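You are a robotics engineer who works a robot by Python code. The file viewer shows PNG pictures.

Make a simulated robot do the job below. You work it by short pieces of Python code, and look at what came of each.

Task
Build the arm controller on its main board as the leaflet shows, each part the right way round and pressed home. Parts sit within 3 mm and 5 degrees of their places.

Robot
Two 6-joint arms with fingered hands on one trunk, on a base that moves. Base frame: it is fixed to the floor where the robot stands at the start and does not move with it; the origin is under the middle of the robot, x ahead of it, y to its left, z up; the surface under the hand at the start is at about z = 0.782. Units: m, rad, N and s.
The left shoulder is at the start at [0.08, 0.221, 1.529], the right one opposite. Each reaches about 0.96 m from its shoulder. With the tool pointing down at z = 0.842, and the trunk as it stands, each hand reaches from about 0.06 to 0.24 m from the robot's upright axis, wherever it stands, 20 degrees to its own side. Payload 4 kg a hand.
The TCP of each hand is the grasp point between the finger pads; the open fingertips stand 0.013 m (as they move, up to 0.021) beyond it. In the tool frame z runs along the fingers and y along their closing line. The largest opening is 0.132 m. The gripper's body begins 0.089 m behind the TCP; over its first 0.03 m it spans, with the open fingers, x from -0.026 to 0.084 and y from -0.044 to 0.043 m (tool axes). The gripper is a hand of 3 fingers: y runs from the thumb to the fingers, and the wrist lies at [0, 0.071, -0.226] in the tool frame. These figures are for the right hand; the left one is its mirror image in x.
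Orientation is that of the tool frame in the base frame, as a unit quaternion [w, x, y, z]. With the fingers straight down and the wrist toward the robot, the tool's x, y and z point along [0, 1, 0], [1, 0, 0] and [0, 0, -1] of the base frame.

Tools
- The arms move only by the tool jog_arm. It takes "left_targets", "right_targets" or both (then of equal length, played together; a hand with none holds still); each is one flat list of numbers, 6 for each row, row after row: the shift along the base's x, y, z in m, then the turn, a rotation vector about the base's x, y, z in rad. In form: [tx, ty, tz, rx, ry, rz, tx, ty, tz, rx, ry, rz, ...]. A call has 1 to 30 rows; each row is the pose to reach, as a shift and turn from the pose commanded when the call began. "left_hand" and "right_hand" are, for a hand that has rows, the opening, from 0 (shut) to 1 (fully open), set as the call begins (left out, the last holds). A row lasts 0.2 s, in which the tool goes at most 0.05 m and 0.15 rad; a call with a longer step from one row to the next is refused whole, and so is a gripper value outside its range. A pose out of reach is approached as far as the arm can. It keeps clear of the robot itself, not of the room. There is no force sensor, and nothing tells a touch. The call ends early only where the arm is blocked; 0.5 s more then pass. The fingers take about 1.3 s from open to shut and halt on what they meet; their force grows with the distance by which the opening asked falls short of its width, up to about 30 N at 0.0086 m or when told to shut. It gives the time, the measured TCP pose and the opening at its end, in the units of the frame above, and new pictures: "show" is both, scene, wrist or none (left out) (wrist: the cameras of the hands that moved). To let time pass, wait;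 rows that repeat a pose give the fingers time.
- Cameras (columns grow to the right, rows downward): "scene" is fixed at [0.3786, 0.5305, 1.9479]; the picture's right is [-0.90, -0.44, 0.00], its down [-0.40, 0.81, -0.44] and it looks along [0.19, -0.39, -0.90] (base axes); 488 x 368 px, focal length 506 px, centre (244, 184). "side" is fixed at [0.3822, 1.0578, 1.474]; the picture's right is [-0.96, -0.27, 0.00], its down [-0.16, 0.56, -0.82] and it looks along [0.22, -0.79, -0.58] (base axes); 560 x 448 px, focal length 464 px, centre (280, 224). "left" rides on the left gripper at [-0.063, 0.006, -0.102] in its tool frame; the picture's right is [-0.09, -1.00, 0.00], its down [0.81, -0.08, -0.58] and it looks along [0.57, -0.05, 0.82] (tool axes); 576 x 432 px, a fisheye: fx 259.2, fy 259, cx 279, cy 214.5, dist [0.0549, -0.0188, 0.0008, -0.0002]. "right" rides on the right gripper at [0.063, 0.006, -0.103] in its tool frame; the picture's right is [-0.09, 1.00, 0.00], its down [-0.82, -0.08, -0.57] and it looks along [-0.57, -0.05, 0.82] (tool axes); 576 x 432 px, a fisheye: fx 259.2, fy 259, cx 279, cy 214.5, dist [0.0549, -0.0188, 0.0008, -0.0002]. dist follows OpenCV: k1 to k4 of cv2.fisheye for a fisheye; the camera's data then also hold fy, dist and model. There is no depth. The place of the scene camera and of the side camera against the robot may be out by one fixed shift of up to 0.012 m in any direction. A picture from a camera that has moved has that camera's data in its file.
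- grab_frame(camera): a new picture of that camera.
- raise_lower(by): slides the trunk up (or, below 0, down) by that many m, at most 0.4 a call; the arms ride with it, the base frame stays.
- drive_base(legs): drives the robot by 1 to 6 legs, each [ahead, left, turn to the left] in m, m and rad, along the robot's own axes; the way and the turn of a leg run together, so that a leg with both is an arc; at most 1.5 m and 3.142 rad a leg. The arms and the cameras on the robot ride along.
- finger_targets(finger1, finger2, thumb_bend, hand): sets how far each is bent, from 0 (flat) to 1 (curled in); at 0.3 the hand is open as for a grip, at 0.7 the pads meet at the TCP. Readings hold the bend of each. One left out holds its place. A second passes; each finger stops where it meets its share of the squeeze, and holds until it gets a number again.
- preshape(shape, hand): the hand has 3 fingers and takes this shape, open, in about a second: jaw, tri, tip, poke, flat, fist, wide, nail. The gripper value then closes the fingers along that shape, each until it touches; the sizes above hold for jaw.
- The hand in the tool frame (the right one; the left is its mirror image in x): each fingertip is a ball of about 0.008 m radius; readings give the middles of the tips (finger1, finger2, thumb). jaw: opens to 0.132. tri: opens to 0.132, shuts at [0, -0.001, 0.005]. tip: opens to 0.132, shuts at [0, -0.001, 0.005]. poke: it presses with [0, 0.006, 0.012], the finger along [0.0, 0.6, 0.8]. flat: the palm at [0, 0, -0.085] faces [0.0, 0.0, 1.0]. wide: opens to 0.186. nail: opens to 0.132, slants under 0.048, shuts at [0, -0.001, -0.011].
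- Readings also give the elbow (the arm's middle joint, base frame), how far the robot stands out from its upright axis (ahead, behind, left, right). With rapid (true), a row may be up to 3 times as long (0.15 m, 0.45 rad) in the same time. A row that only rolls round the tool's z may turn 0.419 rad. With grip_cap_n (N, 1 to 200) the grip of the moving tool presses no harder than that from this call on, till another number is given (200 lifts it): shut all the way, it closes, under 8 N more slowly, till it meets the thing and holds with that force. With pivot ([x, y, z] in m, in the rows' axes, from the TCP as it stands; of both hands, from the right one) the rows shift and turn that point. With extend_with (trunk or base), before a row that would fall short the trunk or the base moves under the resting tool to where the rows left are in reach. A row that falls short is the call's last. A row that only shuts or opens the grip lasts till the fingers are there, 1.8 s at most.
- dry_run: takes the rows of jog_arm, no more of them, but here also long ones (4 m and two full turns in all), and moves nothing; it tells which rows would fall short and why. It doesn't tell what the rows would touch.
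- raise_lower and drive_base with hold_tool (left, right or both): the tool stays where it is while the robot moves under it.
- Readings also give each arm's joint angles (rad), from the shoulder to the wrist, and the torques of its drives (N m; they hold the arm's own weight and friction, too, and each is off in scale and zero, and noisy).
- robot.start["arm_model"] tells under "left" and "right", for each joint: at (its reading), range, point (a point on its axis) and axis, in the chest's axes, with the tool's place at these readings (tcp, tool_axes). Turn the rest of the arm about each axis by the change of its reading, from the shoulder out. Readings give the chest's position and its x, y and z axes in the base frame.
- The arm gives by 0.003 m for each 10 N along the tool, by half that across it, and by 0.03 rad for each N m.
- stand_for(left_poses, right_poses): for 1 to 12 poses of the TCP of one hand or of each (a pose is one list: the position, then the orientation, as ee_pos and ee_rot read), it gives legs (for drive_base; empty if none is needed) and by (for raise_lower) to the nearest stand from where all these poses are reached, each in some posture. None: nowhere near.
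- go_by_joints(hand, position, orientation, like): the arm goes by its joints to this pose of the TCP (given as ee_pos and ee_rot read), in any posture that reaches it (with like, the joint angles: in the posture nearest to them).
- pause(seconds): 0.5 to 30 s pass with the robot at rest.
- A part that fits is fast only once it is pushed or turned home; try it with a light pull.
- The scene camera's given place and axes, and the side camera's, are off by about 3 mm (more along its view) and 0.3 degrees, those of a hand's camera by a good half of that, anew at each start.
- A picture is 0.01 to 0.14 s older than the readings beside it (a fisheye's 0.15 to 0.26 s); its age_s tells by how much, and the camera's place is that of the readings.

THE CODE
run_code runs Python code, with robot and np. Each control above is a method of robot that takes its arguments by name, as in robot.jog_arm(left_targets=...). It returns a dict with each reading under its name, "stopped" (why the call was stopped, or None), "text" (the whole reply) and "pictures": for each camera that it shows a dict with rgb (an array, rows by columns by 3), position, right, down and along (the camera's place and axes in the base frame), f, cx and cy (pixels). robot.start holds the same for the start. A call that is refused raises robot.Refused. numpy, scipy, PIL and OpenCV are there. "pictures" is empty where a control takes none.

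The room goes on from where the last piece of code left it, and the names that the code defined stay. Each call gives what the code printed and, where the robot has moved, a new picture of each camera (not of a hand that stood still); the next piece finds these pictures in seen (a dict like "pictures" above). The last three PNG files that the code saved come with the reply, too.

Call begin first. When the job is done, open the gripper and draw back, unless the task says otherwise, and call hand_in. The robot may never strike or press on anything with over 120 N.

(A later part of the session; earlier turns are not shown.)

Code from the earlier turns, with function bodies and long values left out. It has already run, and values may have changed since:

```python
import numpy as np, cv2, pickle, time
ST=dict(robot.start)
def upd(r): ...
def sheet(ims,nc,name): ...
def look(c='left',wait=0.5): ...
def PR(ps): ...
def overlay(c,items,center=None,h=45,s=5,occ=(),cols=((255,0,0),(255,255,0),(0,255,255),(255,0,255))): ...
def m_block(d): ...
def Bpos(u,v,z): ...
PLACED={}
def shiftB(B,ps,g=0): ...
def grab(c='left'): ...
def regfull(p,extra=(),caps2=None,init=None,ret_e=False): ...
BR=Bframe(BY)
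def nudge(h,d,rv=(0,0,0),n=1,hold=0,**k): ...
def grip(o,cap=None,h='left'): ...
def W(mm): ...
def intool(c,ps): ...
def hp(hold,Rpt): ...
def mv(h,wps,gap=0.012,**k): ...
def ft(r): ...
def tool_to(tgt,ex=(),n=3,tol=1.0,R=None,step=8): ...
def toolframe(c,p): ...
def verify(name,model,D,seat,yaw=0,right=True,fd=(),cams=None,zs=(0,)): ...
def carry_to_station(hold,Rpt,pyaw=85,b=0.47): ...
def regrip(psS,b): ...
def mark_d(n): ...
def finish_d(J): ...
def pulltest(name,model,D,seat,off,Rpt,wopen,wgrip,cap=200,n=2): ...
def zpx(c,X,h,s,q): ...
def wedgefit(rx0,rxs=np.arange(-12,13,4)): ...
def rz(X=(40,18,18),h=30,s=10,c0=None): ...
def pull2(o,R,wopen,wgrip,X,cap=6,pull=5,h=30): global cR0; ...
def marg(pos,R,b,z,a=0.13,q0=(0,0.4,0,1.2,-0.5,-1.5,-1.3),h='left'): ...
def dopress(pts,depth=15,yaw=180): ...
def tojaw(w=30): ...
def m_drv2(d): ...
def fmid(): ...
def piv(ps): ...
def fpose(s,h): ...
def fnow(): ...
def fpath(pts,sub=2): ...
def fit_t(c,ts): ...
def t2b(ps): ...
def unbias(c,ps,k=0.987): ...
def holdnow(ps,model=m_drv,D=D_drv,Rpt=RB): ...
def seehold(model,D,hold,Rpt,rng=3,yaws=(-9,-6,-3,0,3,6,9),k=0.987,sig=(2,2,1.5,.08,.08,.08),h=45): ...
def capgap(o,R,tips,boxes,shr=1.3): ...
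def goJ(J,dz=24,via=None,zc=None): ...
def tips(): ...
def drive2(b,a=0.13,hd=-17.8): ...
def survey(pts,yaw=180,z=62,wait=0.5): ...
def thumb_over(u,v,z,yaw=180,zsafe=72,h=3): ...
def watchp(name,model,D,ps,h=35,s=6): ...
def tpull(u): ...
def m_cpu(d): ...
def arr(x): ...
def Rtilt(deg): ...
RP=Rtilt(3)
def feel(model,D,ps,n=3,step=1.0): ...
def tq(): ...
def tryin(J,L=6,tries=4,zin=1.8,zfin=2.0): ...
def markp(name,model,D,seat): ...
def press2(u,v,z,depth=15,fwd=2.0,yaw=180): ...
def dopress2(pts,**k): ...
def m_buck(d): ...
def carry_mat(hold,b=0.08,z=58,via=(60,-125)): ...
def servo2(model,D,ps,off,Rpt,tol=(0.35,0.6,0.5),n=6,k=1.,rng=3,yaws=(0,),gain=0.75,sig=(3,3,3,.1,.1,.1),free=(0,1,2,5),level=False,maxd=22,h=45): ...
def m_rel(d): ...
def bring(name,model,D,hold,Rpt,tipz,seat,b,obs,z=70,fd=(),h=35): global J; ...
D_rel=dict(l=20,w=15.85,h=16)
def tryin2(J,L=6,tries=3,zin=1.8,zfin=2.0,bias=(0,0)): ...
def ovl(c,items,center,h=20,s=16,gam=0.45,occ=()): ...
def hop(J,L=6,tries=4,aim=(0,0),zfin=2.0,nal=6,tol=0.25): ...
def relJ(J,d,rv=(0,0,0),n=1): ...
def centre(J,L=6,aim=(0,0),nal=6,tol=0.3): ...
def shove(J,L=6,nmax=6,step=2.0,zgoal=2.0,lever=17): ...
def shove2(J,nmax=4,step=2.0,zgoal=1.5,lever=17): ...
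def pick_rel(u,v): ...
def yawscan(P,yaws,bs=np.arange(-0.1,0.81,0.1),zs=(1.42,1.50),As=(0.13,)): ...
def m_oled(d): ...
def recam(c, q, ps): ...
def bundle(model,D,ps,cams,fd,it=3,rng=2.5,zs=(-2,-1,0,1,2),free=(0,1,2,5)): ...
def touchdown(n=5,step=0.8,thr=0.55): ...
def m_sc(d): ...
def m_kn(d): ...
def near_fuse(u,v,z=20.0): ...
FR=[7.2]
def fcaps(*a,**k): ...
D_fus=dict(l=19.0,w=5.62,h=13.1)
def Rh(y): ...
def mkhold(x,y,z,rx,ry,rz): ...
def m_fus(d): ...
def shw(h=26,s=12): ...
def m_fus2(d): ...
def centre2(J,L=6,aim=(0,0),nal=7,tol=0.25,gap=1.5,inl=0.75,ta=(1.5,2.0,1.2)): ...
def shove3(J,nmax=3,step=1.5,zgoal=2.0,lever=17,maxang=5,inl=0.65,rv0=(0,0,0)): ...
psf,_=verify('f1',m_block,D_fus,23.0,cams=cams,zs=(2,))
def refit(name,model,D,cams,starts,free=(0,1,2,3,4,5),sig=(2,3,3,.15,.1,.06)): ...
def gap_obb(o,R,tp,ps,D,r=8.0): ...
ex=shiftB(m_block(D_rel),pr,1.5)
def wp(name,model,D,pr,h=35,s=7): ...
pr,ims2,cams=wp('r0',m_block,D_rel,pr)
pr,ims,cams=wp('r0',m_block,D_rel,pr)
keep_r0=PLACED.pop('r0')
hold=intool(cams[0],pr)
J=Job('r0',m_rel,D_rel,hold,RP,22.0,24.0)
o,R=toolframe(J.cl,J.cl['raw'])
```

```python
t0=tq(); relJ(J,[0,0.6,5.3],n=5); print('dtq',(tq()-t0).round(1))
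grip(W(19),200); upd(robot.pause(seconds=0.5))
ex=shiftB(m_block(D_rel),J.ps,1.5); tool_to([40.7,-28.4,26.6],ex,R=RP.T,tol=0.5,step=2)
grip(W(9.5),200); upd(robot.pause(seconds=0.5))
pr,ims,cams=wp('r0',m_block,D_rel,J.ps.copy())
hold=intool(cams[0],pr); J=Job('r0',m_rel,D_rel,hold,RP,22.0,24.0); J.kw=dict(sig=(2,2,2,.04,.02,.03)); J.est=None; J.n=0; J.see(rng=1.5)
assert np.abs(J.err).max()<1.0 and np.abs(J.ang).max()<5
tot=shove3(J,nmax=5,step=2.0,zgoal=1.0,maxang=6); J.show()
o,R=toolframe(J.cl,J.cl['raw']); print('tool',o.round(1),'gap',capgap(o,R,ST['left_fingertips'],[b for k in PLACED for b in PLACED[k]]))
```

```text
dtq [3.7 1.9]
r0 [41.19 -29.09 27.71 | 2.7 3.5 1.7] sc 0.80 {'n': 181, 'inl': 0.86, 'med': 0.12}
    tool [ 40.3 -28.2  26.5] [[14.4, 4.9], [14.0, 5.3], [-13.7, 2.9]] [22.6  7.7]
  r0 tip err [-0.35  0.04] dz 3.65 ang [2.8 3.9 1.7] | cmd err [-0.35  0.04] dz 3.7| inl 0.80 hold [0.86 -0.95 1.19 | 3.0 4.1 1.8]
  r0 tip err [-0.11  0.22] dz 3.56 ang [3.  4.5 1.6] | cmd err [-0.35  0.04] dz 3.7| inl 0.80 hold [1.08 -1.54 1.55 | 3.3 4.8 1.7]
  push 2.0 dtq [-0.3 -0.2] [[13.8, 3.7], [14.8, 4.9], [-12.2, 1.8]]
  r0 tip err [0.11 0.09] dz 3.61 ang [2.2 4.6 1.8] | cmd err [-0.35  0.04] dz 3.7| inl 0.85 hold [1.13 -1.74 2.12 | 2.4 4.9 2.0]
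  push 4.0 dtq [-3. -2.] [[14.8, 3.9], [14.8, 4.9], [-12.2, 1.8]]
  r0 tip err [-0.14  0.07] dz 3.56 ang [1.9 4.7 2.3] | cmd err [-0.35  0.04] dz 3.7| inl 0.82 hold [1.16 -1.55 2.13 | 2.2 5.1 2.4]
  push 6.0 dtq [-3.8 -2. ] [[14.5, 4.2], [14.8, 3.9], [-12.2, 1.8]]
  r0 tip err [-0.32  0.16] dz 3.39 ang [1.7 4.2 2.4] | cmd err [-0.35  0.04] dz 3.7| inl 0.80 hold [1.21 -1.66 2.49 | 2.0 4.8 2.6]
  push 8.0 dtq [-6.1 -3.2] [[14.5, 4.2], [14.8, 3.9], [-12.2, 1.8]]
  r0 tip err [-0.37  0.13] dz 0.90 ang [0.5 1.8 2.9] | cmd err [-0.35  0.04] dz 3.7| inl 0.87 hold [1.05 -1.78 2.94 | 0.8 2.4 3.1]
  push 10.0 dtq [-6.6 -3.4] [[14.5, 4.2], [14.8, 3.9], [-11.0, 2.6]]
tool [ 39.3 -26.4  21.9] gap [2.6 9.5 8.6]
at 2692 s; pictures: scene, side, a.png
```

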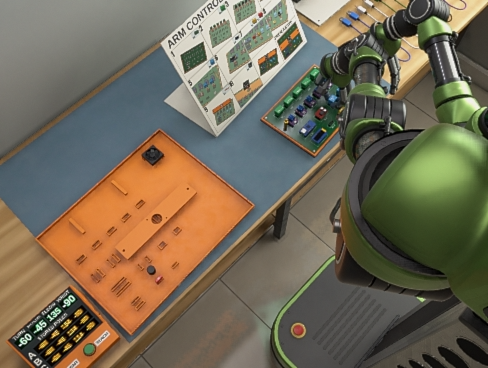

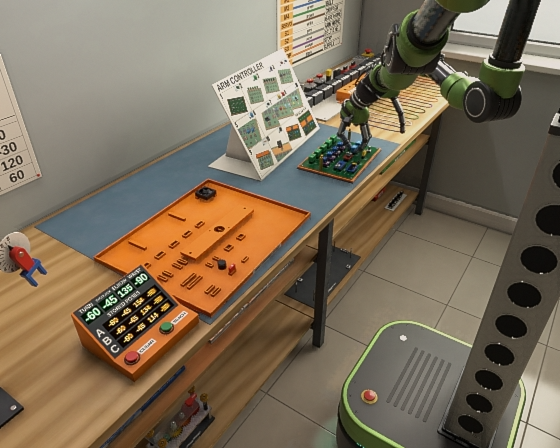

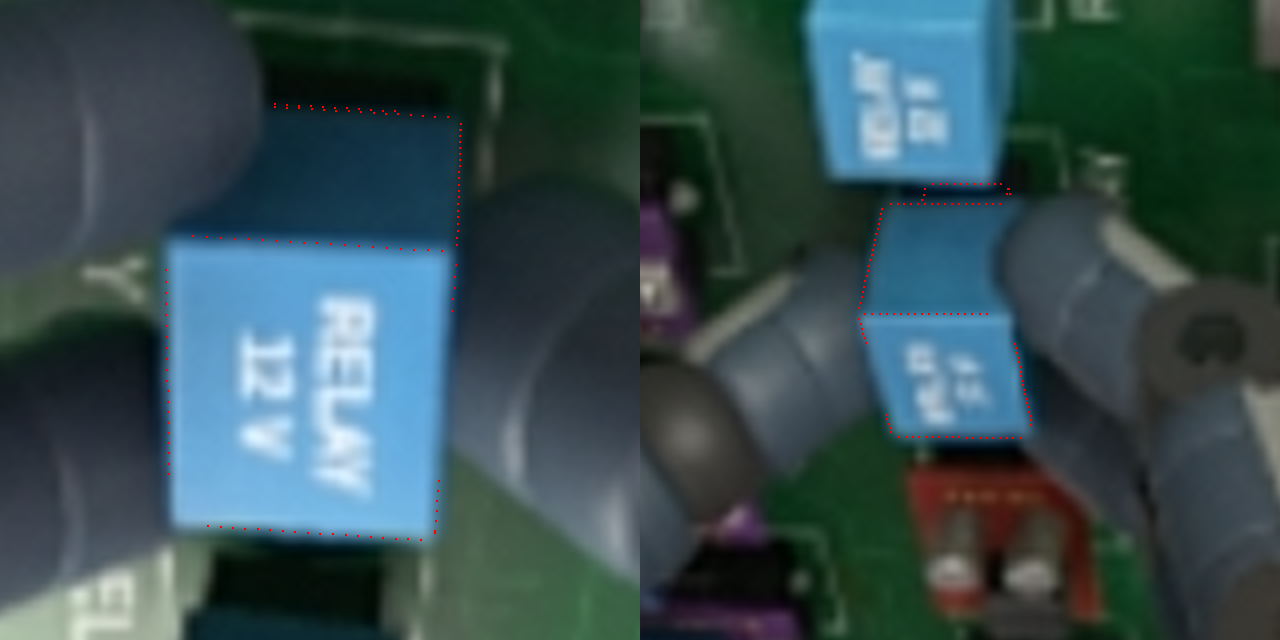

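```python
relJ(J,[0,0,-2.0],(0,0,-0.07),n=5); J.see(free=False); print(tq().round(1))
if J.ang[2]>1.5: relJ(J,[0,0,0],(0,0,-0.05),n=3); J.see(free=False)
t0=tq(); relJ(J,[0,0.4,7.0],n=6); print('dtq',(tq()-t0).round(1)); J.see(free=False)
grip(W(19),200); upd(robot.pause(seconds=0.5)); nudge('left',[0,0,0.014],n=6)
PLACED['r0']=keep_r0
ps,cams=verify('r0',m_rel,D_rel,24.0); psf=refit('f1',m_block,D_fus,cams,[psf])
sheet([overlay(c,[(m_block(D_rel),ps)],h=35,s=8) for c in cams],2,'a.png')
```

```text
r0 tip err [-0.37  0.2 ] dz 0.68 ang [0.5 1.6 1.9] | cmd err [-0.35  0.04] dz 3.7| inl 0.92 hold [1.16 -1.81 3.35 | 0.4 2.3 5.7]
[14.9  3.6]
  r0 tip err [-0.25  0.14] dz 0.65 ang [0.2 1.4 0.9] | cmd err [-0.35  0.04] dz 3.7| inl 0.92 hold [1.63 -2.05 3.89 | 0.2 2.0 7.7]
dtq [5.7 3.6]
  r0 tip err [-0.37  0.28] dz 0.79 ang [0.5 1.4 1.5] | cmd err [-0.35  0.04] dz 3.7| inl 0.86 hold [2.19 -1.62 2.62 | 0.7 1.9 8.2]
VERIFY r0 off [-0.05 0.28 0.81 | -0.9 0.7 1.0] {'n': 277, 'inl': 0.8, 'med': 0.21} sc 0.71 
f1 [27.17 -68.36 25.07 | 7.6 5.3 -0.7] sc 0.62 {'n': 128, 'inl': 0.69, 'med': 0.21}
at 2702 s; pictures: scene, left, side, a.png
```

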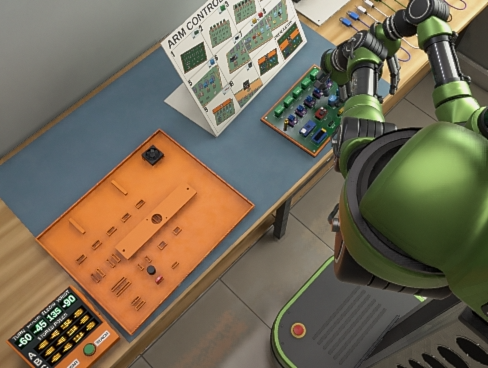

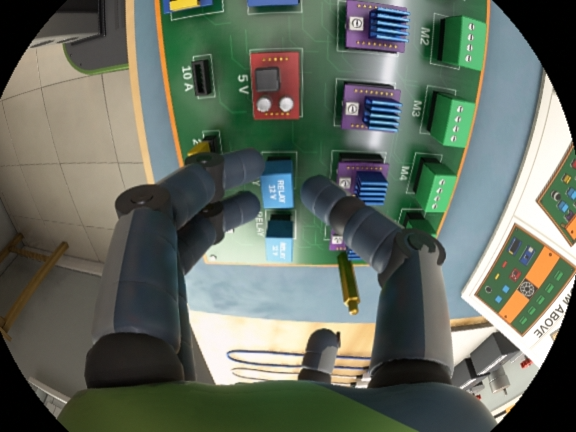

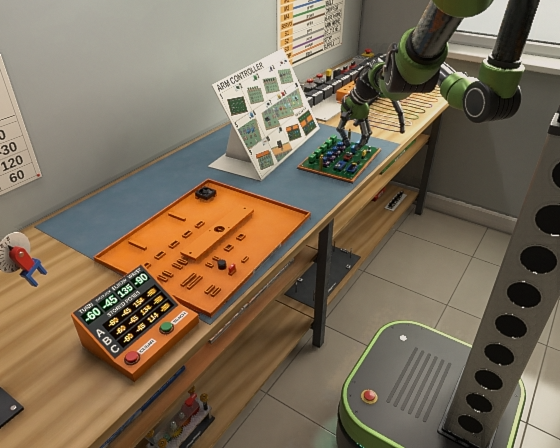

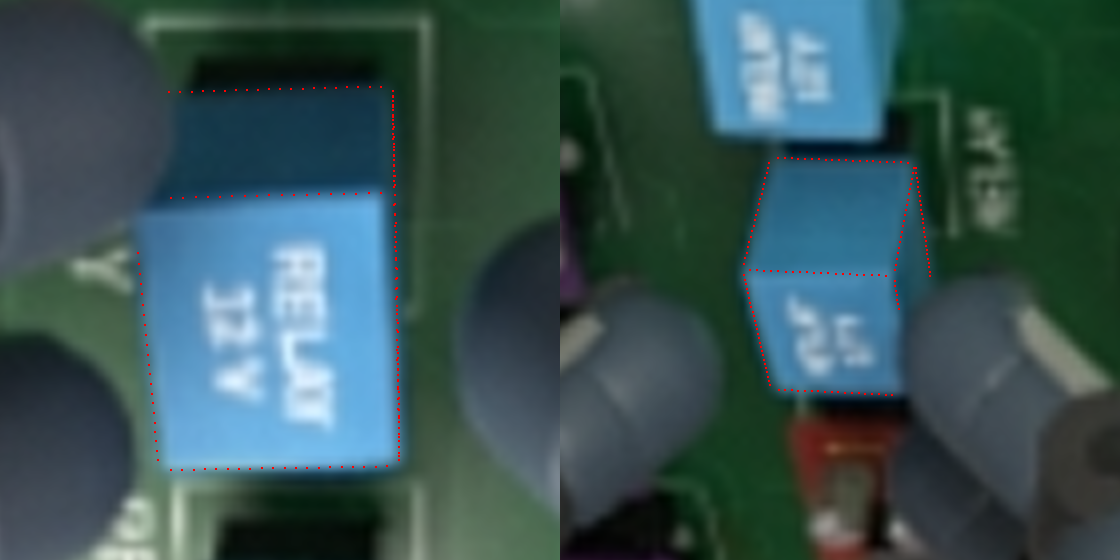

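```python
nudge('left',[0,0,0.03],n=4)
dopress2([(40,-28.3,24)],depth=17,fwd=4)
ps,cams=verify('r0',m_rel,D_rel,24.0); verify('r1',m_rel,D_rel,24.0,cams=cams)
psf=refit('f1',m_block,D_fus,cams,[psf,[27,-66,25,0,0.08,0]])
sheet([overlay(c,[(m_block(D_rel),ps),(m_fus(D_fus),psf)],center=np.array([33,-45,18.]),h=60,s=6) for c in cams],2,'a.png')
```

```text
press 40 -28.3 dtorque [-12.8  -8. ] thumb [-31.0, 3.8] [-31.6, 0.4]
VERIFY r0 off [0.26 0.07 0.81 | -0.4 1.6 2.6] {'n': 355, 'inl': 0.86, 'med': 0.17} sc 0.81 
VERIFY r1 off [0.27 -0.14 0.67 | 0.4 1.0 -1.7] {'n': 198, 'inl': 0.77, 'med': 0.18} sc 0.69 
f1 [26.91 -68.28 25.15 | 6.6 5.6 1.1] sc 0.74 {'n': 233, 'inl': 0.74, 'med': 0.21}
at 2721 s; pictures: scene, left, side, a.png
```

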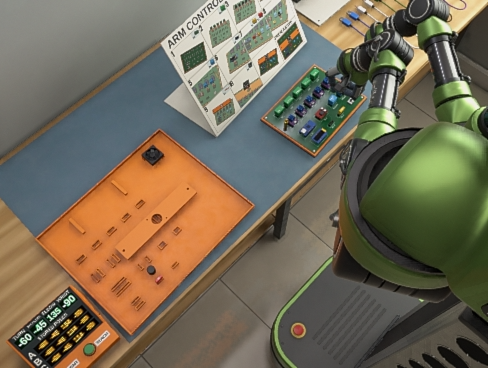

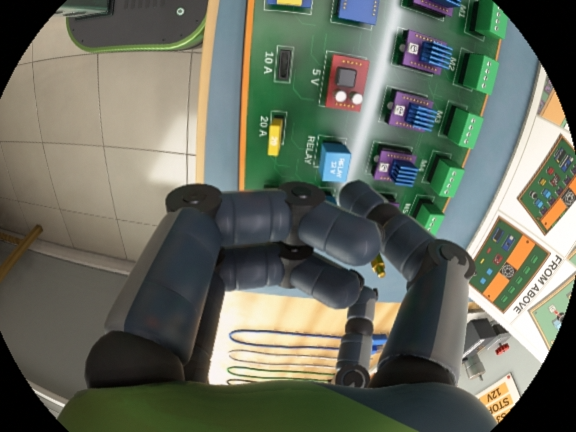

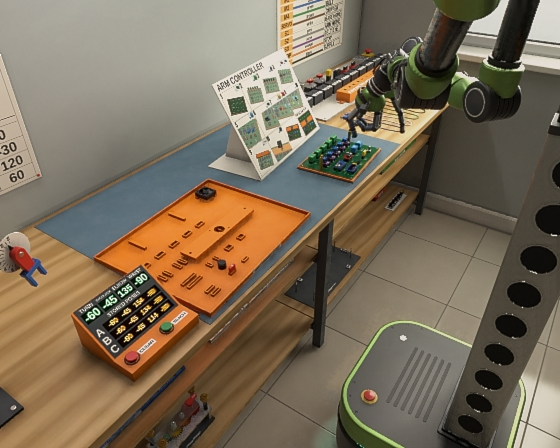

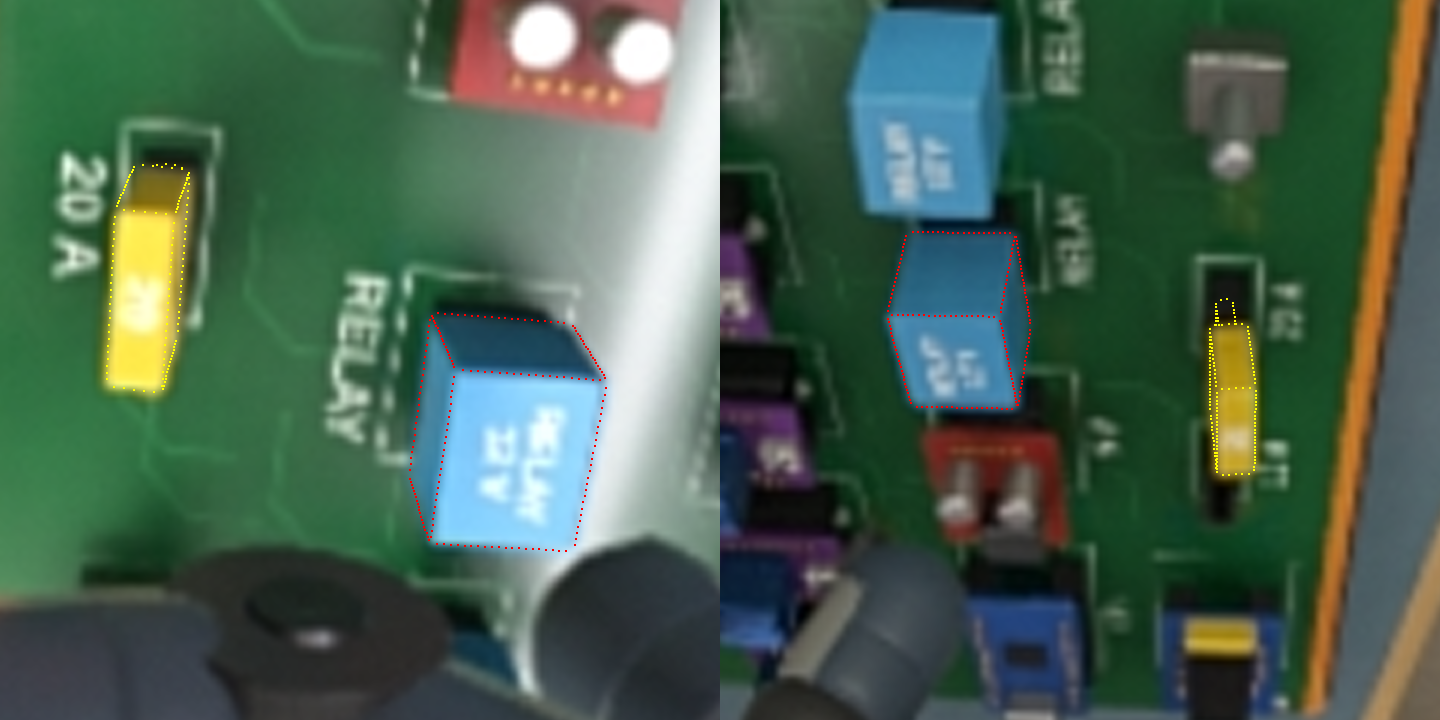

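```python
tojaw(12); print(tips()); FR[0]=7.2
PLACED.pop('f1',None); oth=[b for k in PLACED for b in PLACED[k]]
R=RP.T; o=np.array([27.2,-68.0,25.3]); print(capgap(o,R,ST['left_fingertips'],oth,shr=-1),gap_obb(o,R,ST['left_fingertips'],psf,D_fus)-2.3)
ex=shiftB(m_block(D_fus),psf,1.5)
mv('left',[(Bpos(o[0],o[1],70),BR@R),(Bpos(o[0],o[1],45),BR@R)],step=0.015)
tool_to(o+[0,0,17],ex,R=R,tol=0.6); tool_to(o,ex,R=R,tol=0.45,step=4,n=4)
psf,ims,cams=wp('f1',m_block,D_fus,psf,h=28,s=10); print(hp(intool(cams[0],psf),RP)); sheet(ims,2,'a.png')
```

```text
[[13.2, 4.2], [12.0, 4.6], [-12.6, 3.2]]
[36.  36.   5.9] [2.7 2.1 1.2]
f1 [26.93 -68.14 25.32 | 5.7 5.5 0.5] sc 0.67 {'n': 223, 'inl': 0.7, 'med': 0.31}
    tool [ 27.3 -67.1  25.4] [[13.6, 4.4], [13.9, 5.5], [-14.9, 4.0]] [19.6  7.2]
[-0.40 -1.06 -0.06 | 5.7 5.5 0.2]
at 2736 s; pictures: scene, left, side, a.png
```

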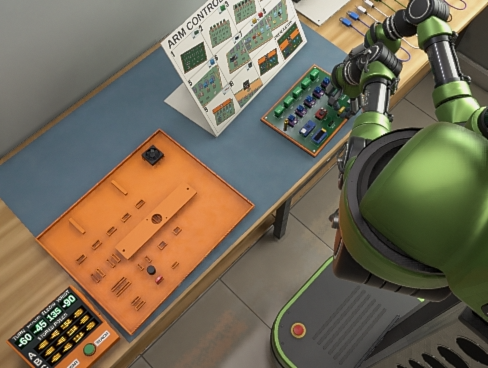

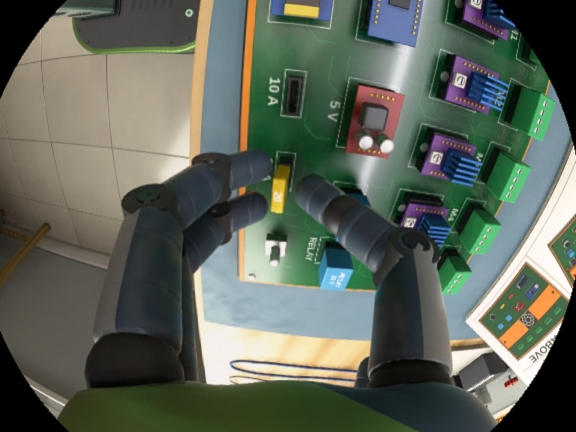

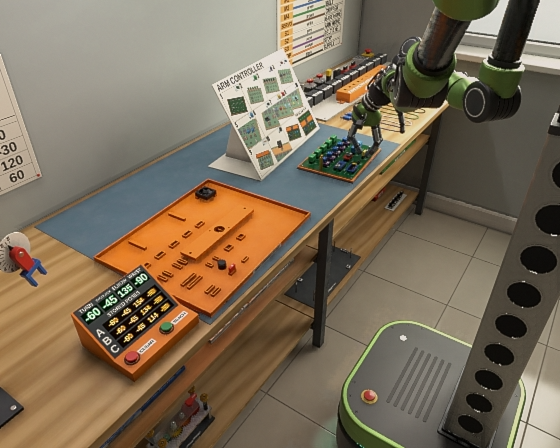

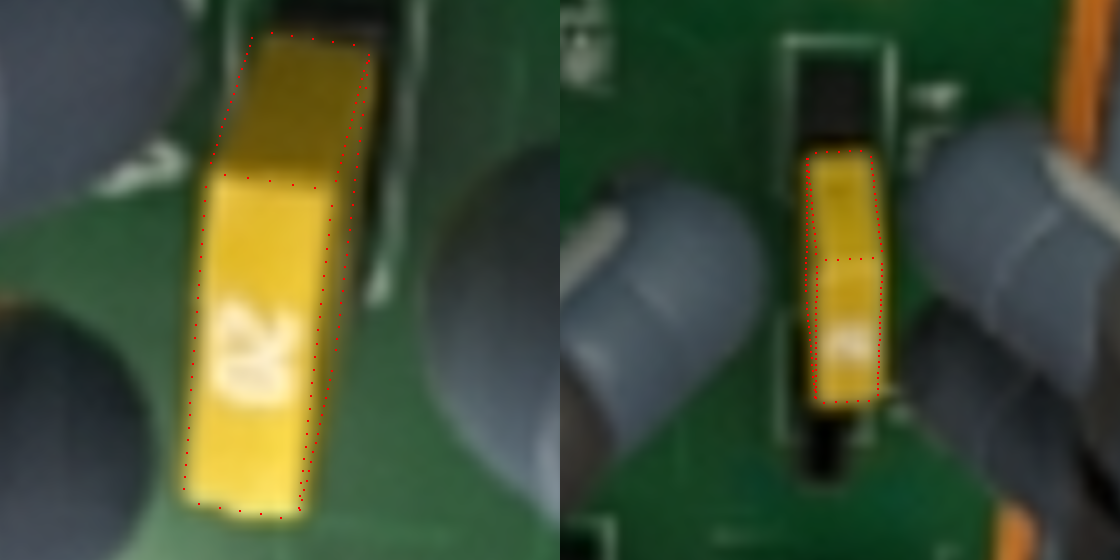

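```python
upd(robot.finger_targets(finger1=0.703,finger2=0.703,thumb_bend=0.703,hand='left')); print(ST['left_bend'],tips(),ST['left_grip_width'])
psf,ims,cams=wp('f1',m_block,D_fus,psf,h=28,s=10); print(hp(intool(cams[0],psf),RP)); sheet(ims,2,'a.png')
```

```text
[0.7, 0.7, 0.7] [[8.5, 5.6], [8.1, 4.8], [-10.6, 5.1]] 0.0062
f1 [26.33 -66.87 25.76 | 2.2 3.5 -0.5] sc 0.80 {'n': 198, 'inl': 0.87, 'med': 0.18}
    tool [ 27.  -67.4  25.7] [[9.6, 4.8], [8.8, 6.2], [-10.9, 4.3]] [19.6  7. ]
[-0.65 0.56 0.03 | 2.1 3.5 -0.7]
at 2738 s; pictures: scene, left, side, a.png
```

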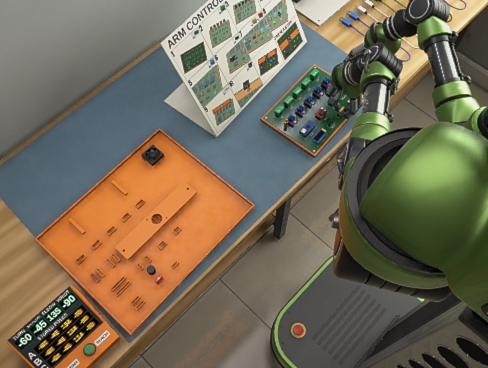

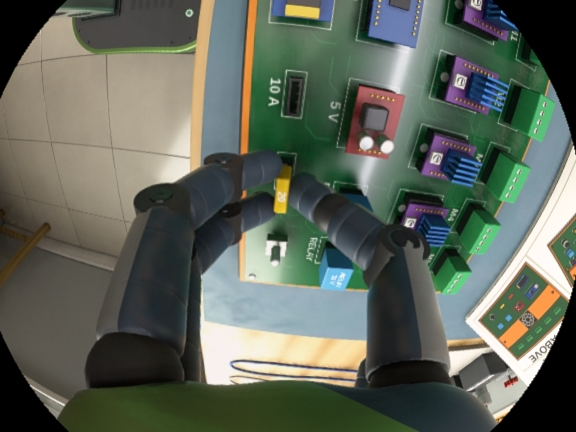

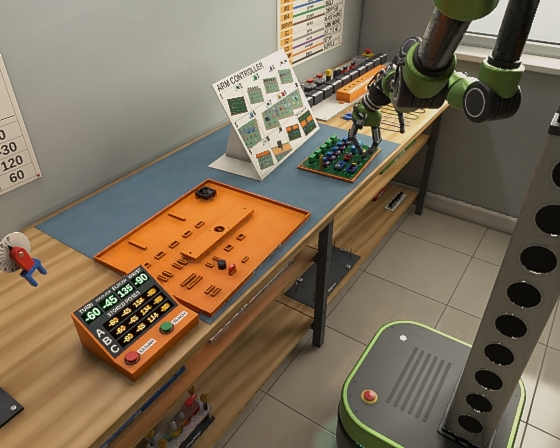

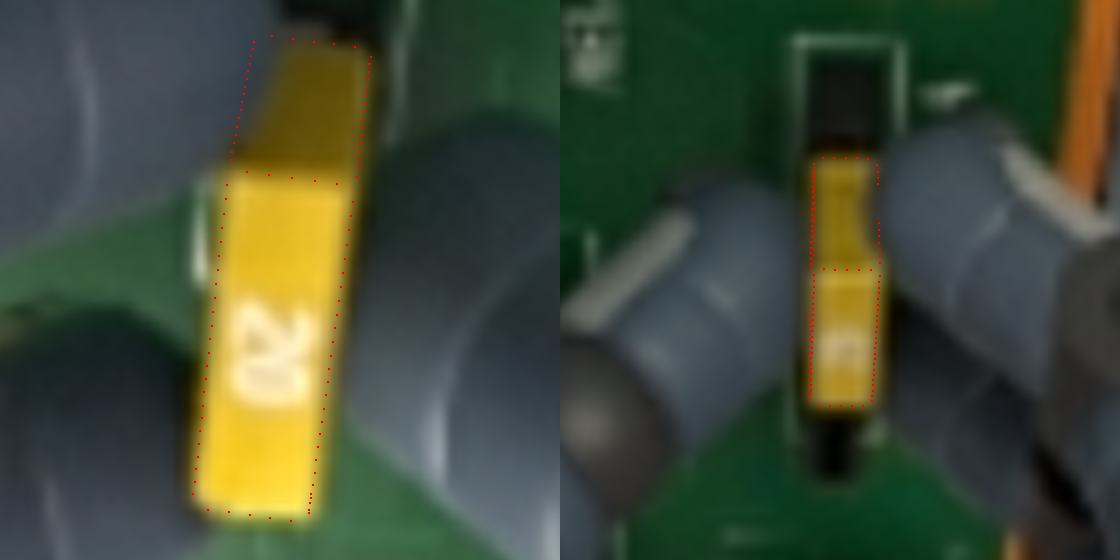

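```python
upd(robot.finger_targets(finger1=0.715,finger2=0.715,thumb_bend=0.715,hand='left')); print(ST['left_bend'],tips(),ST['left_grip_width'])
hold=intool(cams[0],psf); J=Job('f1',m_block,D_fus,hold,RP,21.0,23.0); J.kw=dict(sig=(2,2,2,.05,.04,.05)); J.est=None; J.n=0; J.see(rng=1.5)
assert J.inf['inl']>0.7 and np.abs(J.ang).max()<6
tot=shove3(J,nmax=5,step=1.8,zgoal=-0.5,maxang=6,inl=0.7); shw()
o,R=toolframe(J.cl,J.cl['raw']); print('tool',o.round(1),'gap',capgap(o,R,ST['left_fingertips'],oth,shr=-1))
```

```text
[0.7, 0.71, 0.7] [[7.2, 5.7], [7.4, 3.8], [-10.9, 5.4]] 0.0054
  f1 tip err [-1.01  1.43] dz 2.80 ang [ 1.3  1.6 -1.8] | cmd err [-1.01  1.43] dz 2.8| inl 0.78 hold [-1.02 1.70 -0.13 | 1.1 1.7 -2.0]
  f1 tip err [-0.87  1.38] dz 2.80 ang [ 1.2  0.6 -2. ] | cmd err [-1.01  1.43] dz 2.8| inl 0.79 hold [-0.98 1.64 0.01 | 1.1 0.8 -2.2]
  push 1.8 dtq [-2.1 -0.8] [[7.2, 5.7], [7.4, 3.8], [-10.9, 5.4]]
tool [ 26.3 -66.8  25.8] gap [28.9 30.1  5.6]
at 2741 s; pictures: scene, side, a.png
```

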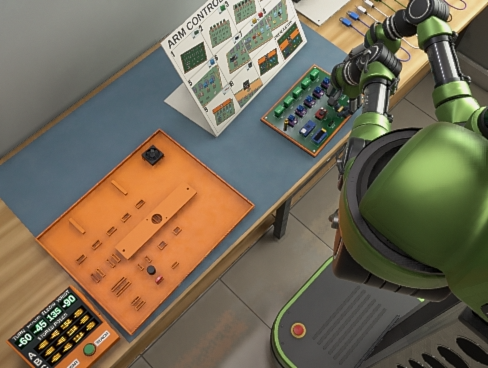

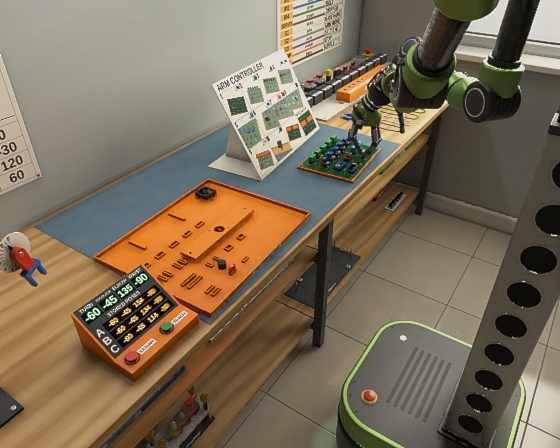

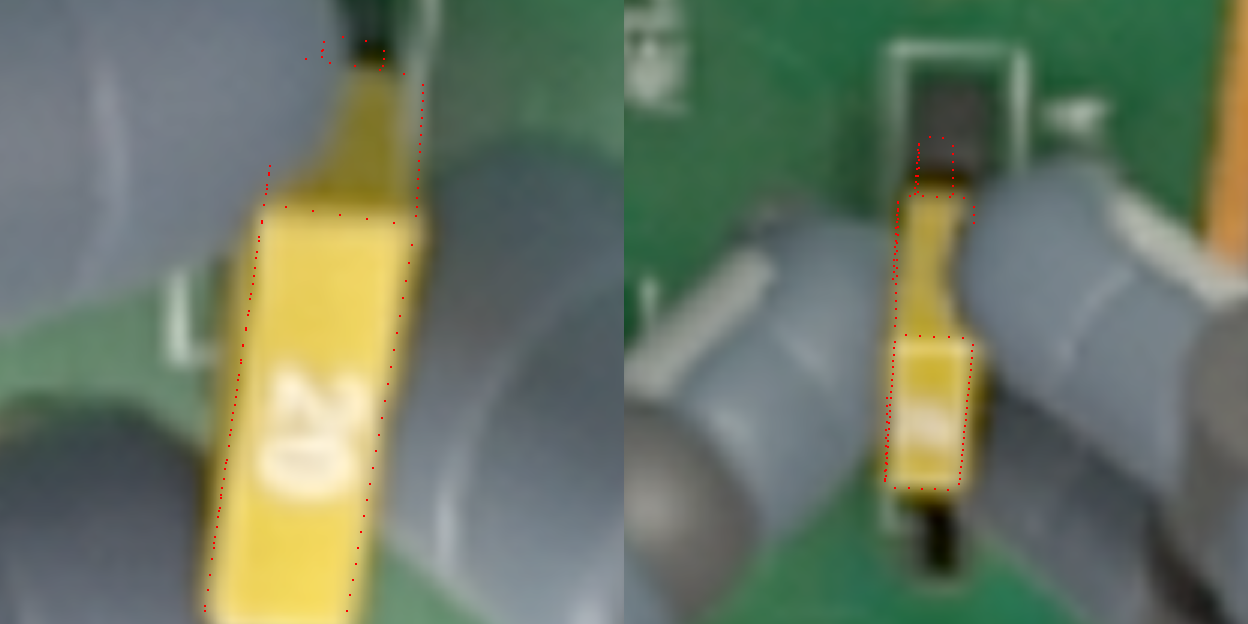

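```python
def seetop(J):
    J.see(free=False,quiet=True); top=J.ps[:2]-J.uv; print('  top off',top.round(2),'dz %.2f'%(J.ps[2]-J.seat),'ang',J.ang.round(1),'inl',J.inf['inl'],'hold',hp(J.hold,J.Rpt)); return top
def shove4(J,nmax=4,step=1.8,zgoal=0,fwd=0.15,lim=2.2):
    t0=tq(); tot=0; top=J.ps[:2]-J.uv
    for i in range(nmax):
        relJ(J,np.r_[-0.7*top+[0,-fwd*step],-step],n=4); tot+=step; top=seetop(J); print('  push %.1f dtq'%tot,(tq()-t0).round(1),tips())
        if J.ps[2]-J.seat<zgoal or np.abs(top).max()>lim or J.inf['inl']<0.6 or abs(J.ang[2])>5: break
    return tot
tot+=shove4(J,nmax=4); shw()
```

```text
top off [-0.14  1.14] dz 1.87 ang [ 1.4  0.5 -1.9] inl 0.77 hold [-1.00 1.90 0.33 | 1.1 0.6 -2.1]
  push 1.8 dtq [-1.2 -1.5] [[7.2, 5.7], [7.4, 3.8], [-10.9, 5.4]]
  top off [0.34 0.94] dz 1.19 ang [-1.5  1.7 -1.9] inl 0.83 hold [-0.94 2.05 0.51 | -1.8 1.6 -2.2]
  push 3.6 dtq [-1.7 -1.9] [[6.2, 4.7], [7.4, 3.8], [-10.9, 5.4]]
  top off [ 4.06 -1.23] dz -6.34 ang [-0.5  1.6 -0.8] inl 0.57 hold [3.17 -0.93 -2.63 | -0.8 1.7 -1.1]
  push 5.4 dtq [-0.9 -1.4] [[7.6, 5.7], [8.8, 3.0], [-4.5, 1.0]]
at 2746 s; pictures: scene, left, side, a.png
```

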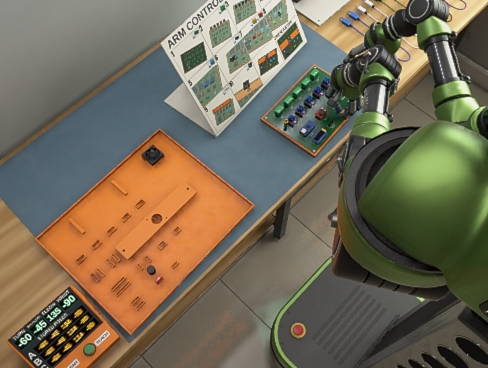

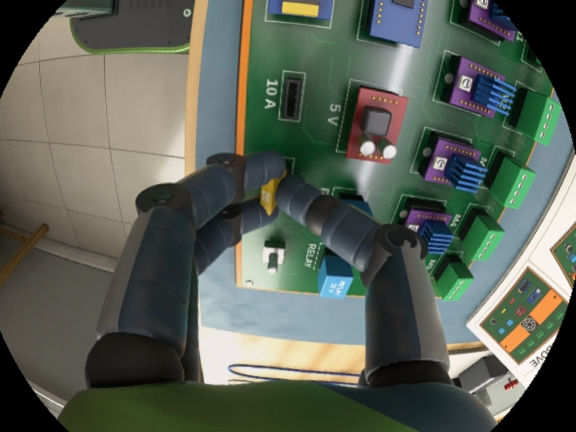

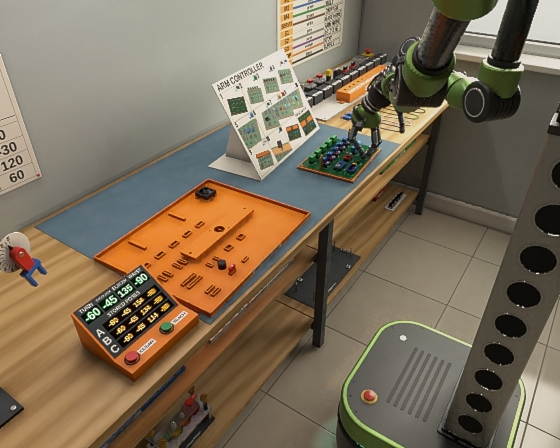

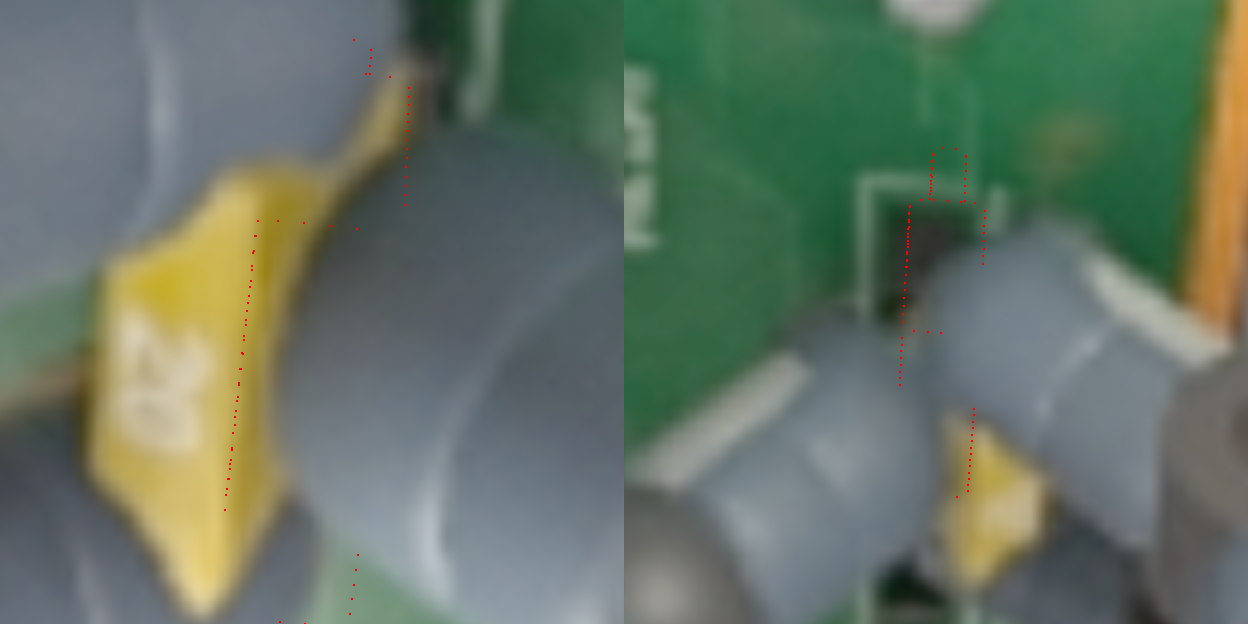

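```python
cams=[J.cl,J.cr]; o,R=toolframe(J.cl,J.cl['raw']); print('tool',o.round(1),ST['left_bend'])
sv=[c['caps'] for c in cams]
cams2=[dict(c,caps=[(a,b,(5.0 if r<8 else r)) for a,b,r in c['caps']]) for c in cams]
st=[]
for a in(0.15,0.25,0.35):
    p=np.array([0,0,0,a,0,0.]); p[:3]=np.array([26,-66.05,3.5])+PR(p)@np.array([0,0,21.]); st.append(p)
pf=refit('f1',m_block,D_fus,cams2,st); print('tip',pf[:3]+PR(pf)@np.array([0,0,-21.]))
sheet([ovl(dict(c,caps=[]),[(m_fus(D_fus),pf)],pf[:3]-[0,0,8],h=30,s=10,gam=0.6) for c in cams],2,'a.png')
```

```text
tool [ 26.9 -66.4  19.3] [0.7, 0.71, 0.75]
f1 [26.16 -72.56 20.74 | 21.9 0.2 -1.0] sc 0.48 {'n': 146, 'inl': 0.64, 'med': 0.28}
tip [ 26.2118 -64.7252   1.2566]
at 2746 s; pictures: a.png
```

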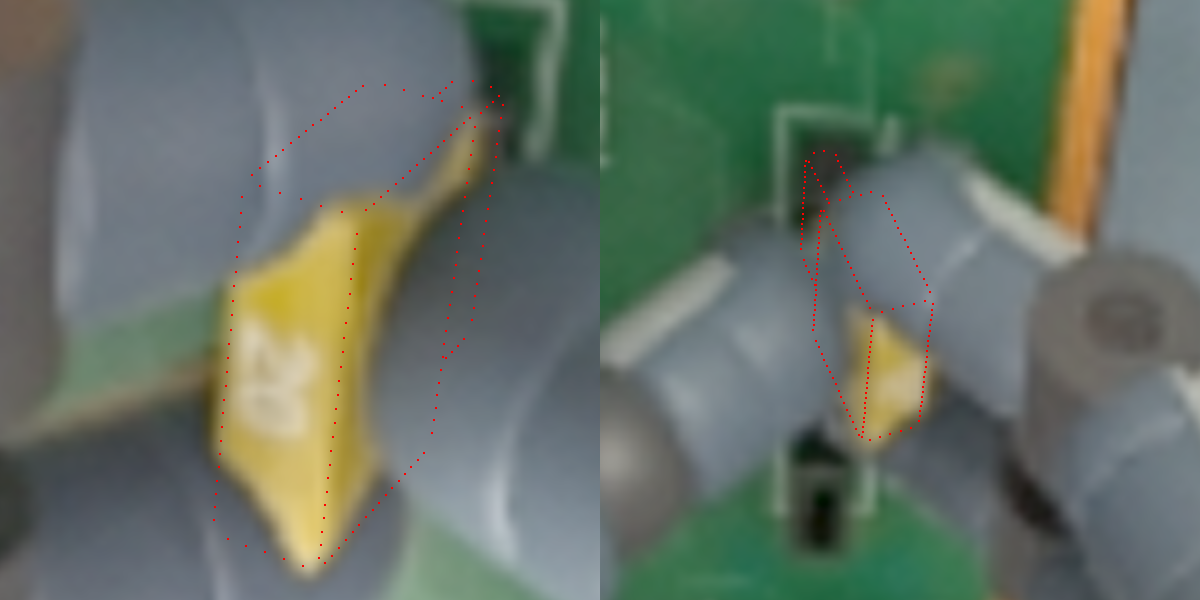

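```python
ps,_=verify('r0',m_rel,D_rel,24.0,cams=cams)
print('gap',capgap(o,R,ST['left_fingertips'],oth,shr=-1),[ (np.round(a,1),np.round(b,1),r) for a,b,r in fcaps(ST['left_fingertips'],o,R)[6:]])
sheet([ovl(dict(c,caps=[]),[(m_block(D_rel),ps)],[30,-45,20],h=50,s=7,gam=0.7) for c in cams],2,'a.png')
```

```text
VERIFY r0 off [0.24 0.00 0.93 | -0.8 0.2 2.2] {'n': 219, 'inl': 0.84, 'med': 0.13} sc 0.80 
gap [28.3 31.   3.4] [(array([ 26.6, -61.9,  18.1]), array([ 26.4, -43.7,  37.5]), 7.2), (array([ 26.4, -43.7,  37.5]), array([ 26.3, -25.4,  56.9]), 11.5), (array([ 26.3, -25.4,  56.9]), array([ 26.3, -29.9, 112.7]), 13)]
at 2746 s; pictures: a.png
```

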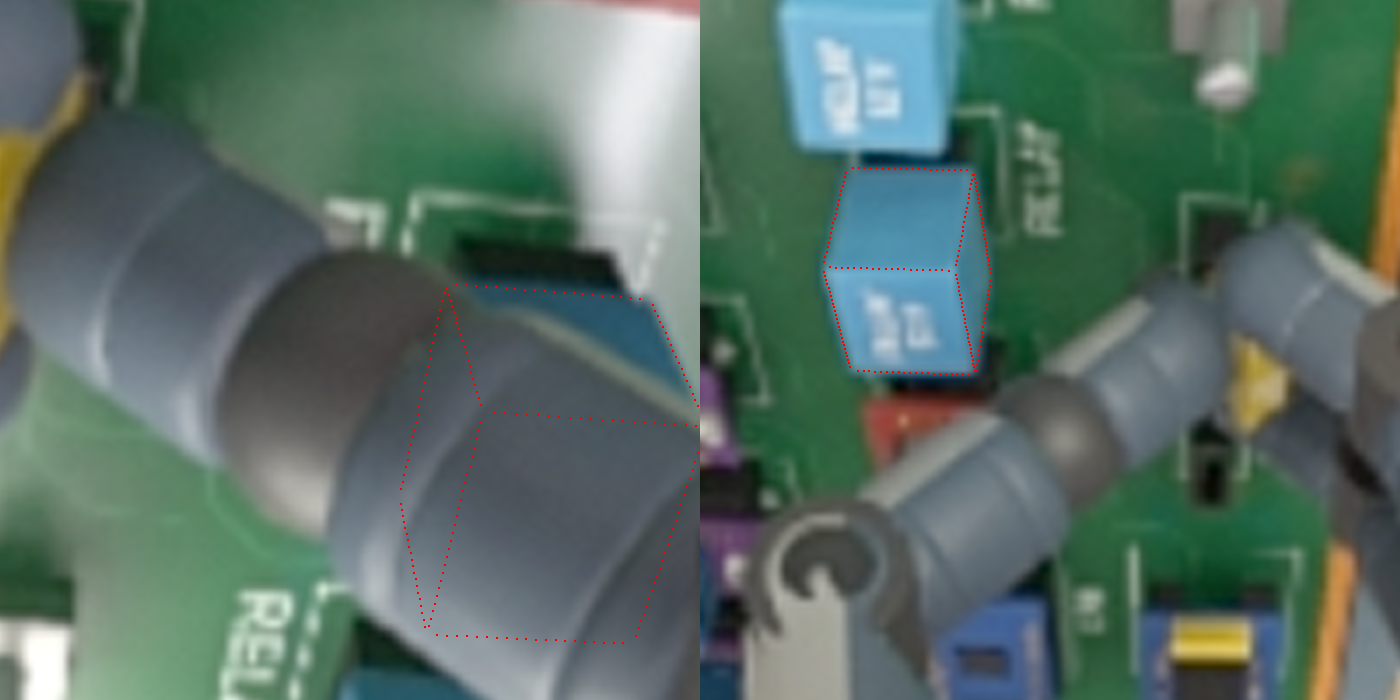

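```python
nudge('left',[0,0,0.0035],n=4); print(tq().round(1),tips())
grip(W(7),5); upd(robot.pause(seconds=1.0)); print(tips())
cl=regfull(look(),shiftB(m_block(D_fus),pf,3)); cr=regfull(grab('right'),shiftB(m_block(D_fus),pf,3),caps2=cl['caps']); cams=[cl,cr]
def fstarts(u,z0=(2,4),angs=(0,0.1,0.2,0.3,0.4)):
    st=[]
    for z in z0:
      for a in angs:
        p=np.array([0,0,0,a,0,0.]); p[:3]=np.array([u,-66.05,z+3])+PR(p)@np.array([0,0,17.]); st.append(p)
    return st
pf=refit('f1',m_block,D_fus,cams,fstarts(26,(3,))); o,R=toolframe(cl,cl['raw']); print('tool',o.round(1),'tip',pf[:3]+PR(pf)@np.array([0,0,-20.]))
sheet([ovl(c,[(m_fus(D_fus),pf)],pf[:3]-[0,0,8],h=30,s=10,gam=0.6) for c in cams],2,'a.png')
```

```text
[18.7  6.5] [[6.2, 5.5], [8.1, 2.9], [-4.7, 1.7]]
[[9.3, 4.4], [10.8, 2.9], [-7.7, 1.8]]
f1 [24.99 -73.92 21.26 | 23.6 -2.6 -1.6] sc 0.66 {'n': 137, 'inl': 0.72, 'med': 0.23}
tool [ 26.2 -68.   20.6] tip [ 26.0895 -65.9352   2.9619]
at 2750 s; pictures: scene, left, side, a.png
```

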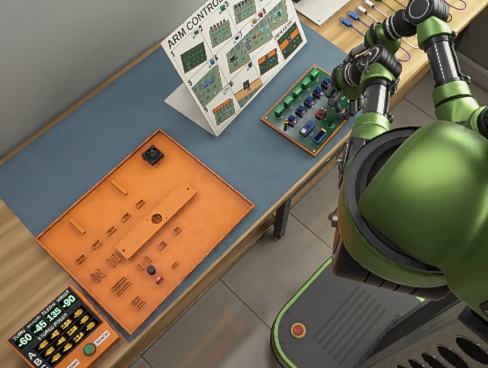

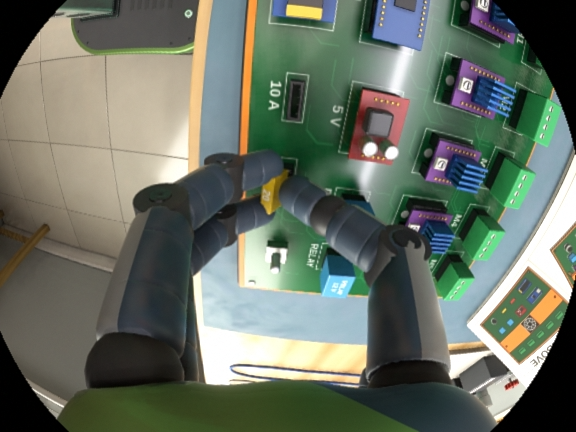

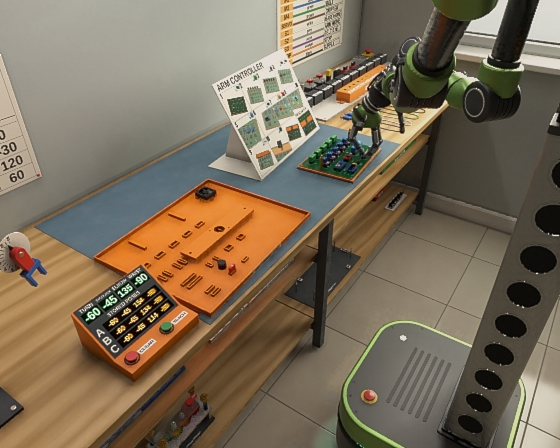

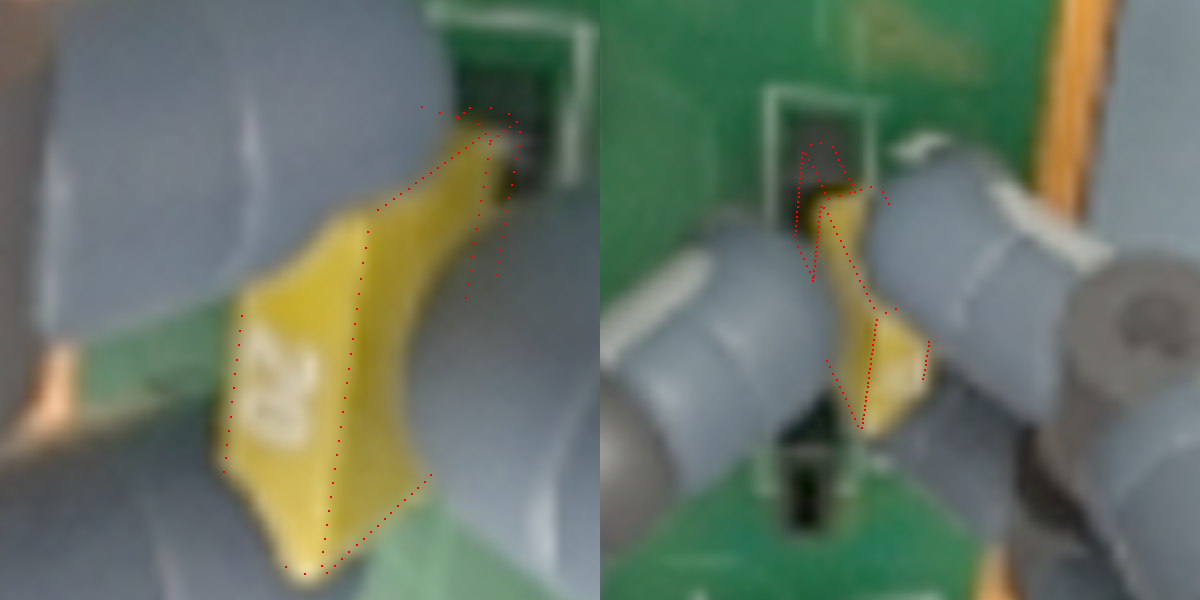

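```python
def wf(name='f1',u=26,angs=None,h=30,s=8):
    global pf,cams,o,R
    ex=shiftB(m_block(D_fus),pf,3); cl=regfull(look(),ex); cr=regfull(grab('right'),ex,caps2=cl['caps']); cams=[cl,cr]
    c2=[dict(c,caps=[(a,b,(6.3 if r<8 else r)) for a,b,r in c['caps']]) for c in cams]
    pf=refit(name,m_block,D_fus,c2,fstarts(u,(3,),angs or (pf[3]-0.24,pf[3]-0.16,pf[3]-0.08,pf[3],pf[3]+0.08))); o,R=toolframe(cl,cl['raw'])
    print('   tool',o.round(1),'tip',(pf[:3]+PR(pf)@np.array([0,0,-20.])).round(1),(np.array(ST['left_fingertips'])*1000).round(1).tolist(),tq().round(1))
    return [ovl(c,[(m_fus(D_fus),pf)],pf[:3]-[0,0,8],h=h,s=s,gam=0.6) for c in cams]
nudge('left',BR@np.array([0.4,3.3,1.2])/1000,n=4); ims=wf()
nudge('left',BR@np.array([0.2,3.0,0.5])/1000,n=4); ims+=wf(); sheet(ims,2,'a.png')
```

```text
f1 [25.15 -73.20 22.31 | 18.8 -2.0 -2.1] sc 0.58 {'n': 170, 'inl': 0.61, 'med': 0.28}
   tool [ 26.3 -66.2  20.9] tip [ 26.1 -66.8   3.4] [[-12.5, 9.3, 4.4], [12.1, 11.5, 3.1], [0.6, -8.0, 1.6]] [20.3  7.2]
f1 [24.73 -70.56 22.64 | 14.1 -4.0 -0.4] sc 0.63 {'n': 152, 'inl': 0.72, 'med': 0.19}
   tool [ 26.8 -63.6  22.6] tip [ 26.1 -65.7   3.3] [[-11.8, 9.8, 6.0], [11.8, 10.5, 3.2], [0.6, -8.0, 1.6]] [21.9  8.2]
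at 2754 s; pictures: scene, left, side, a.png
```

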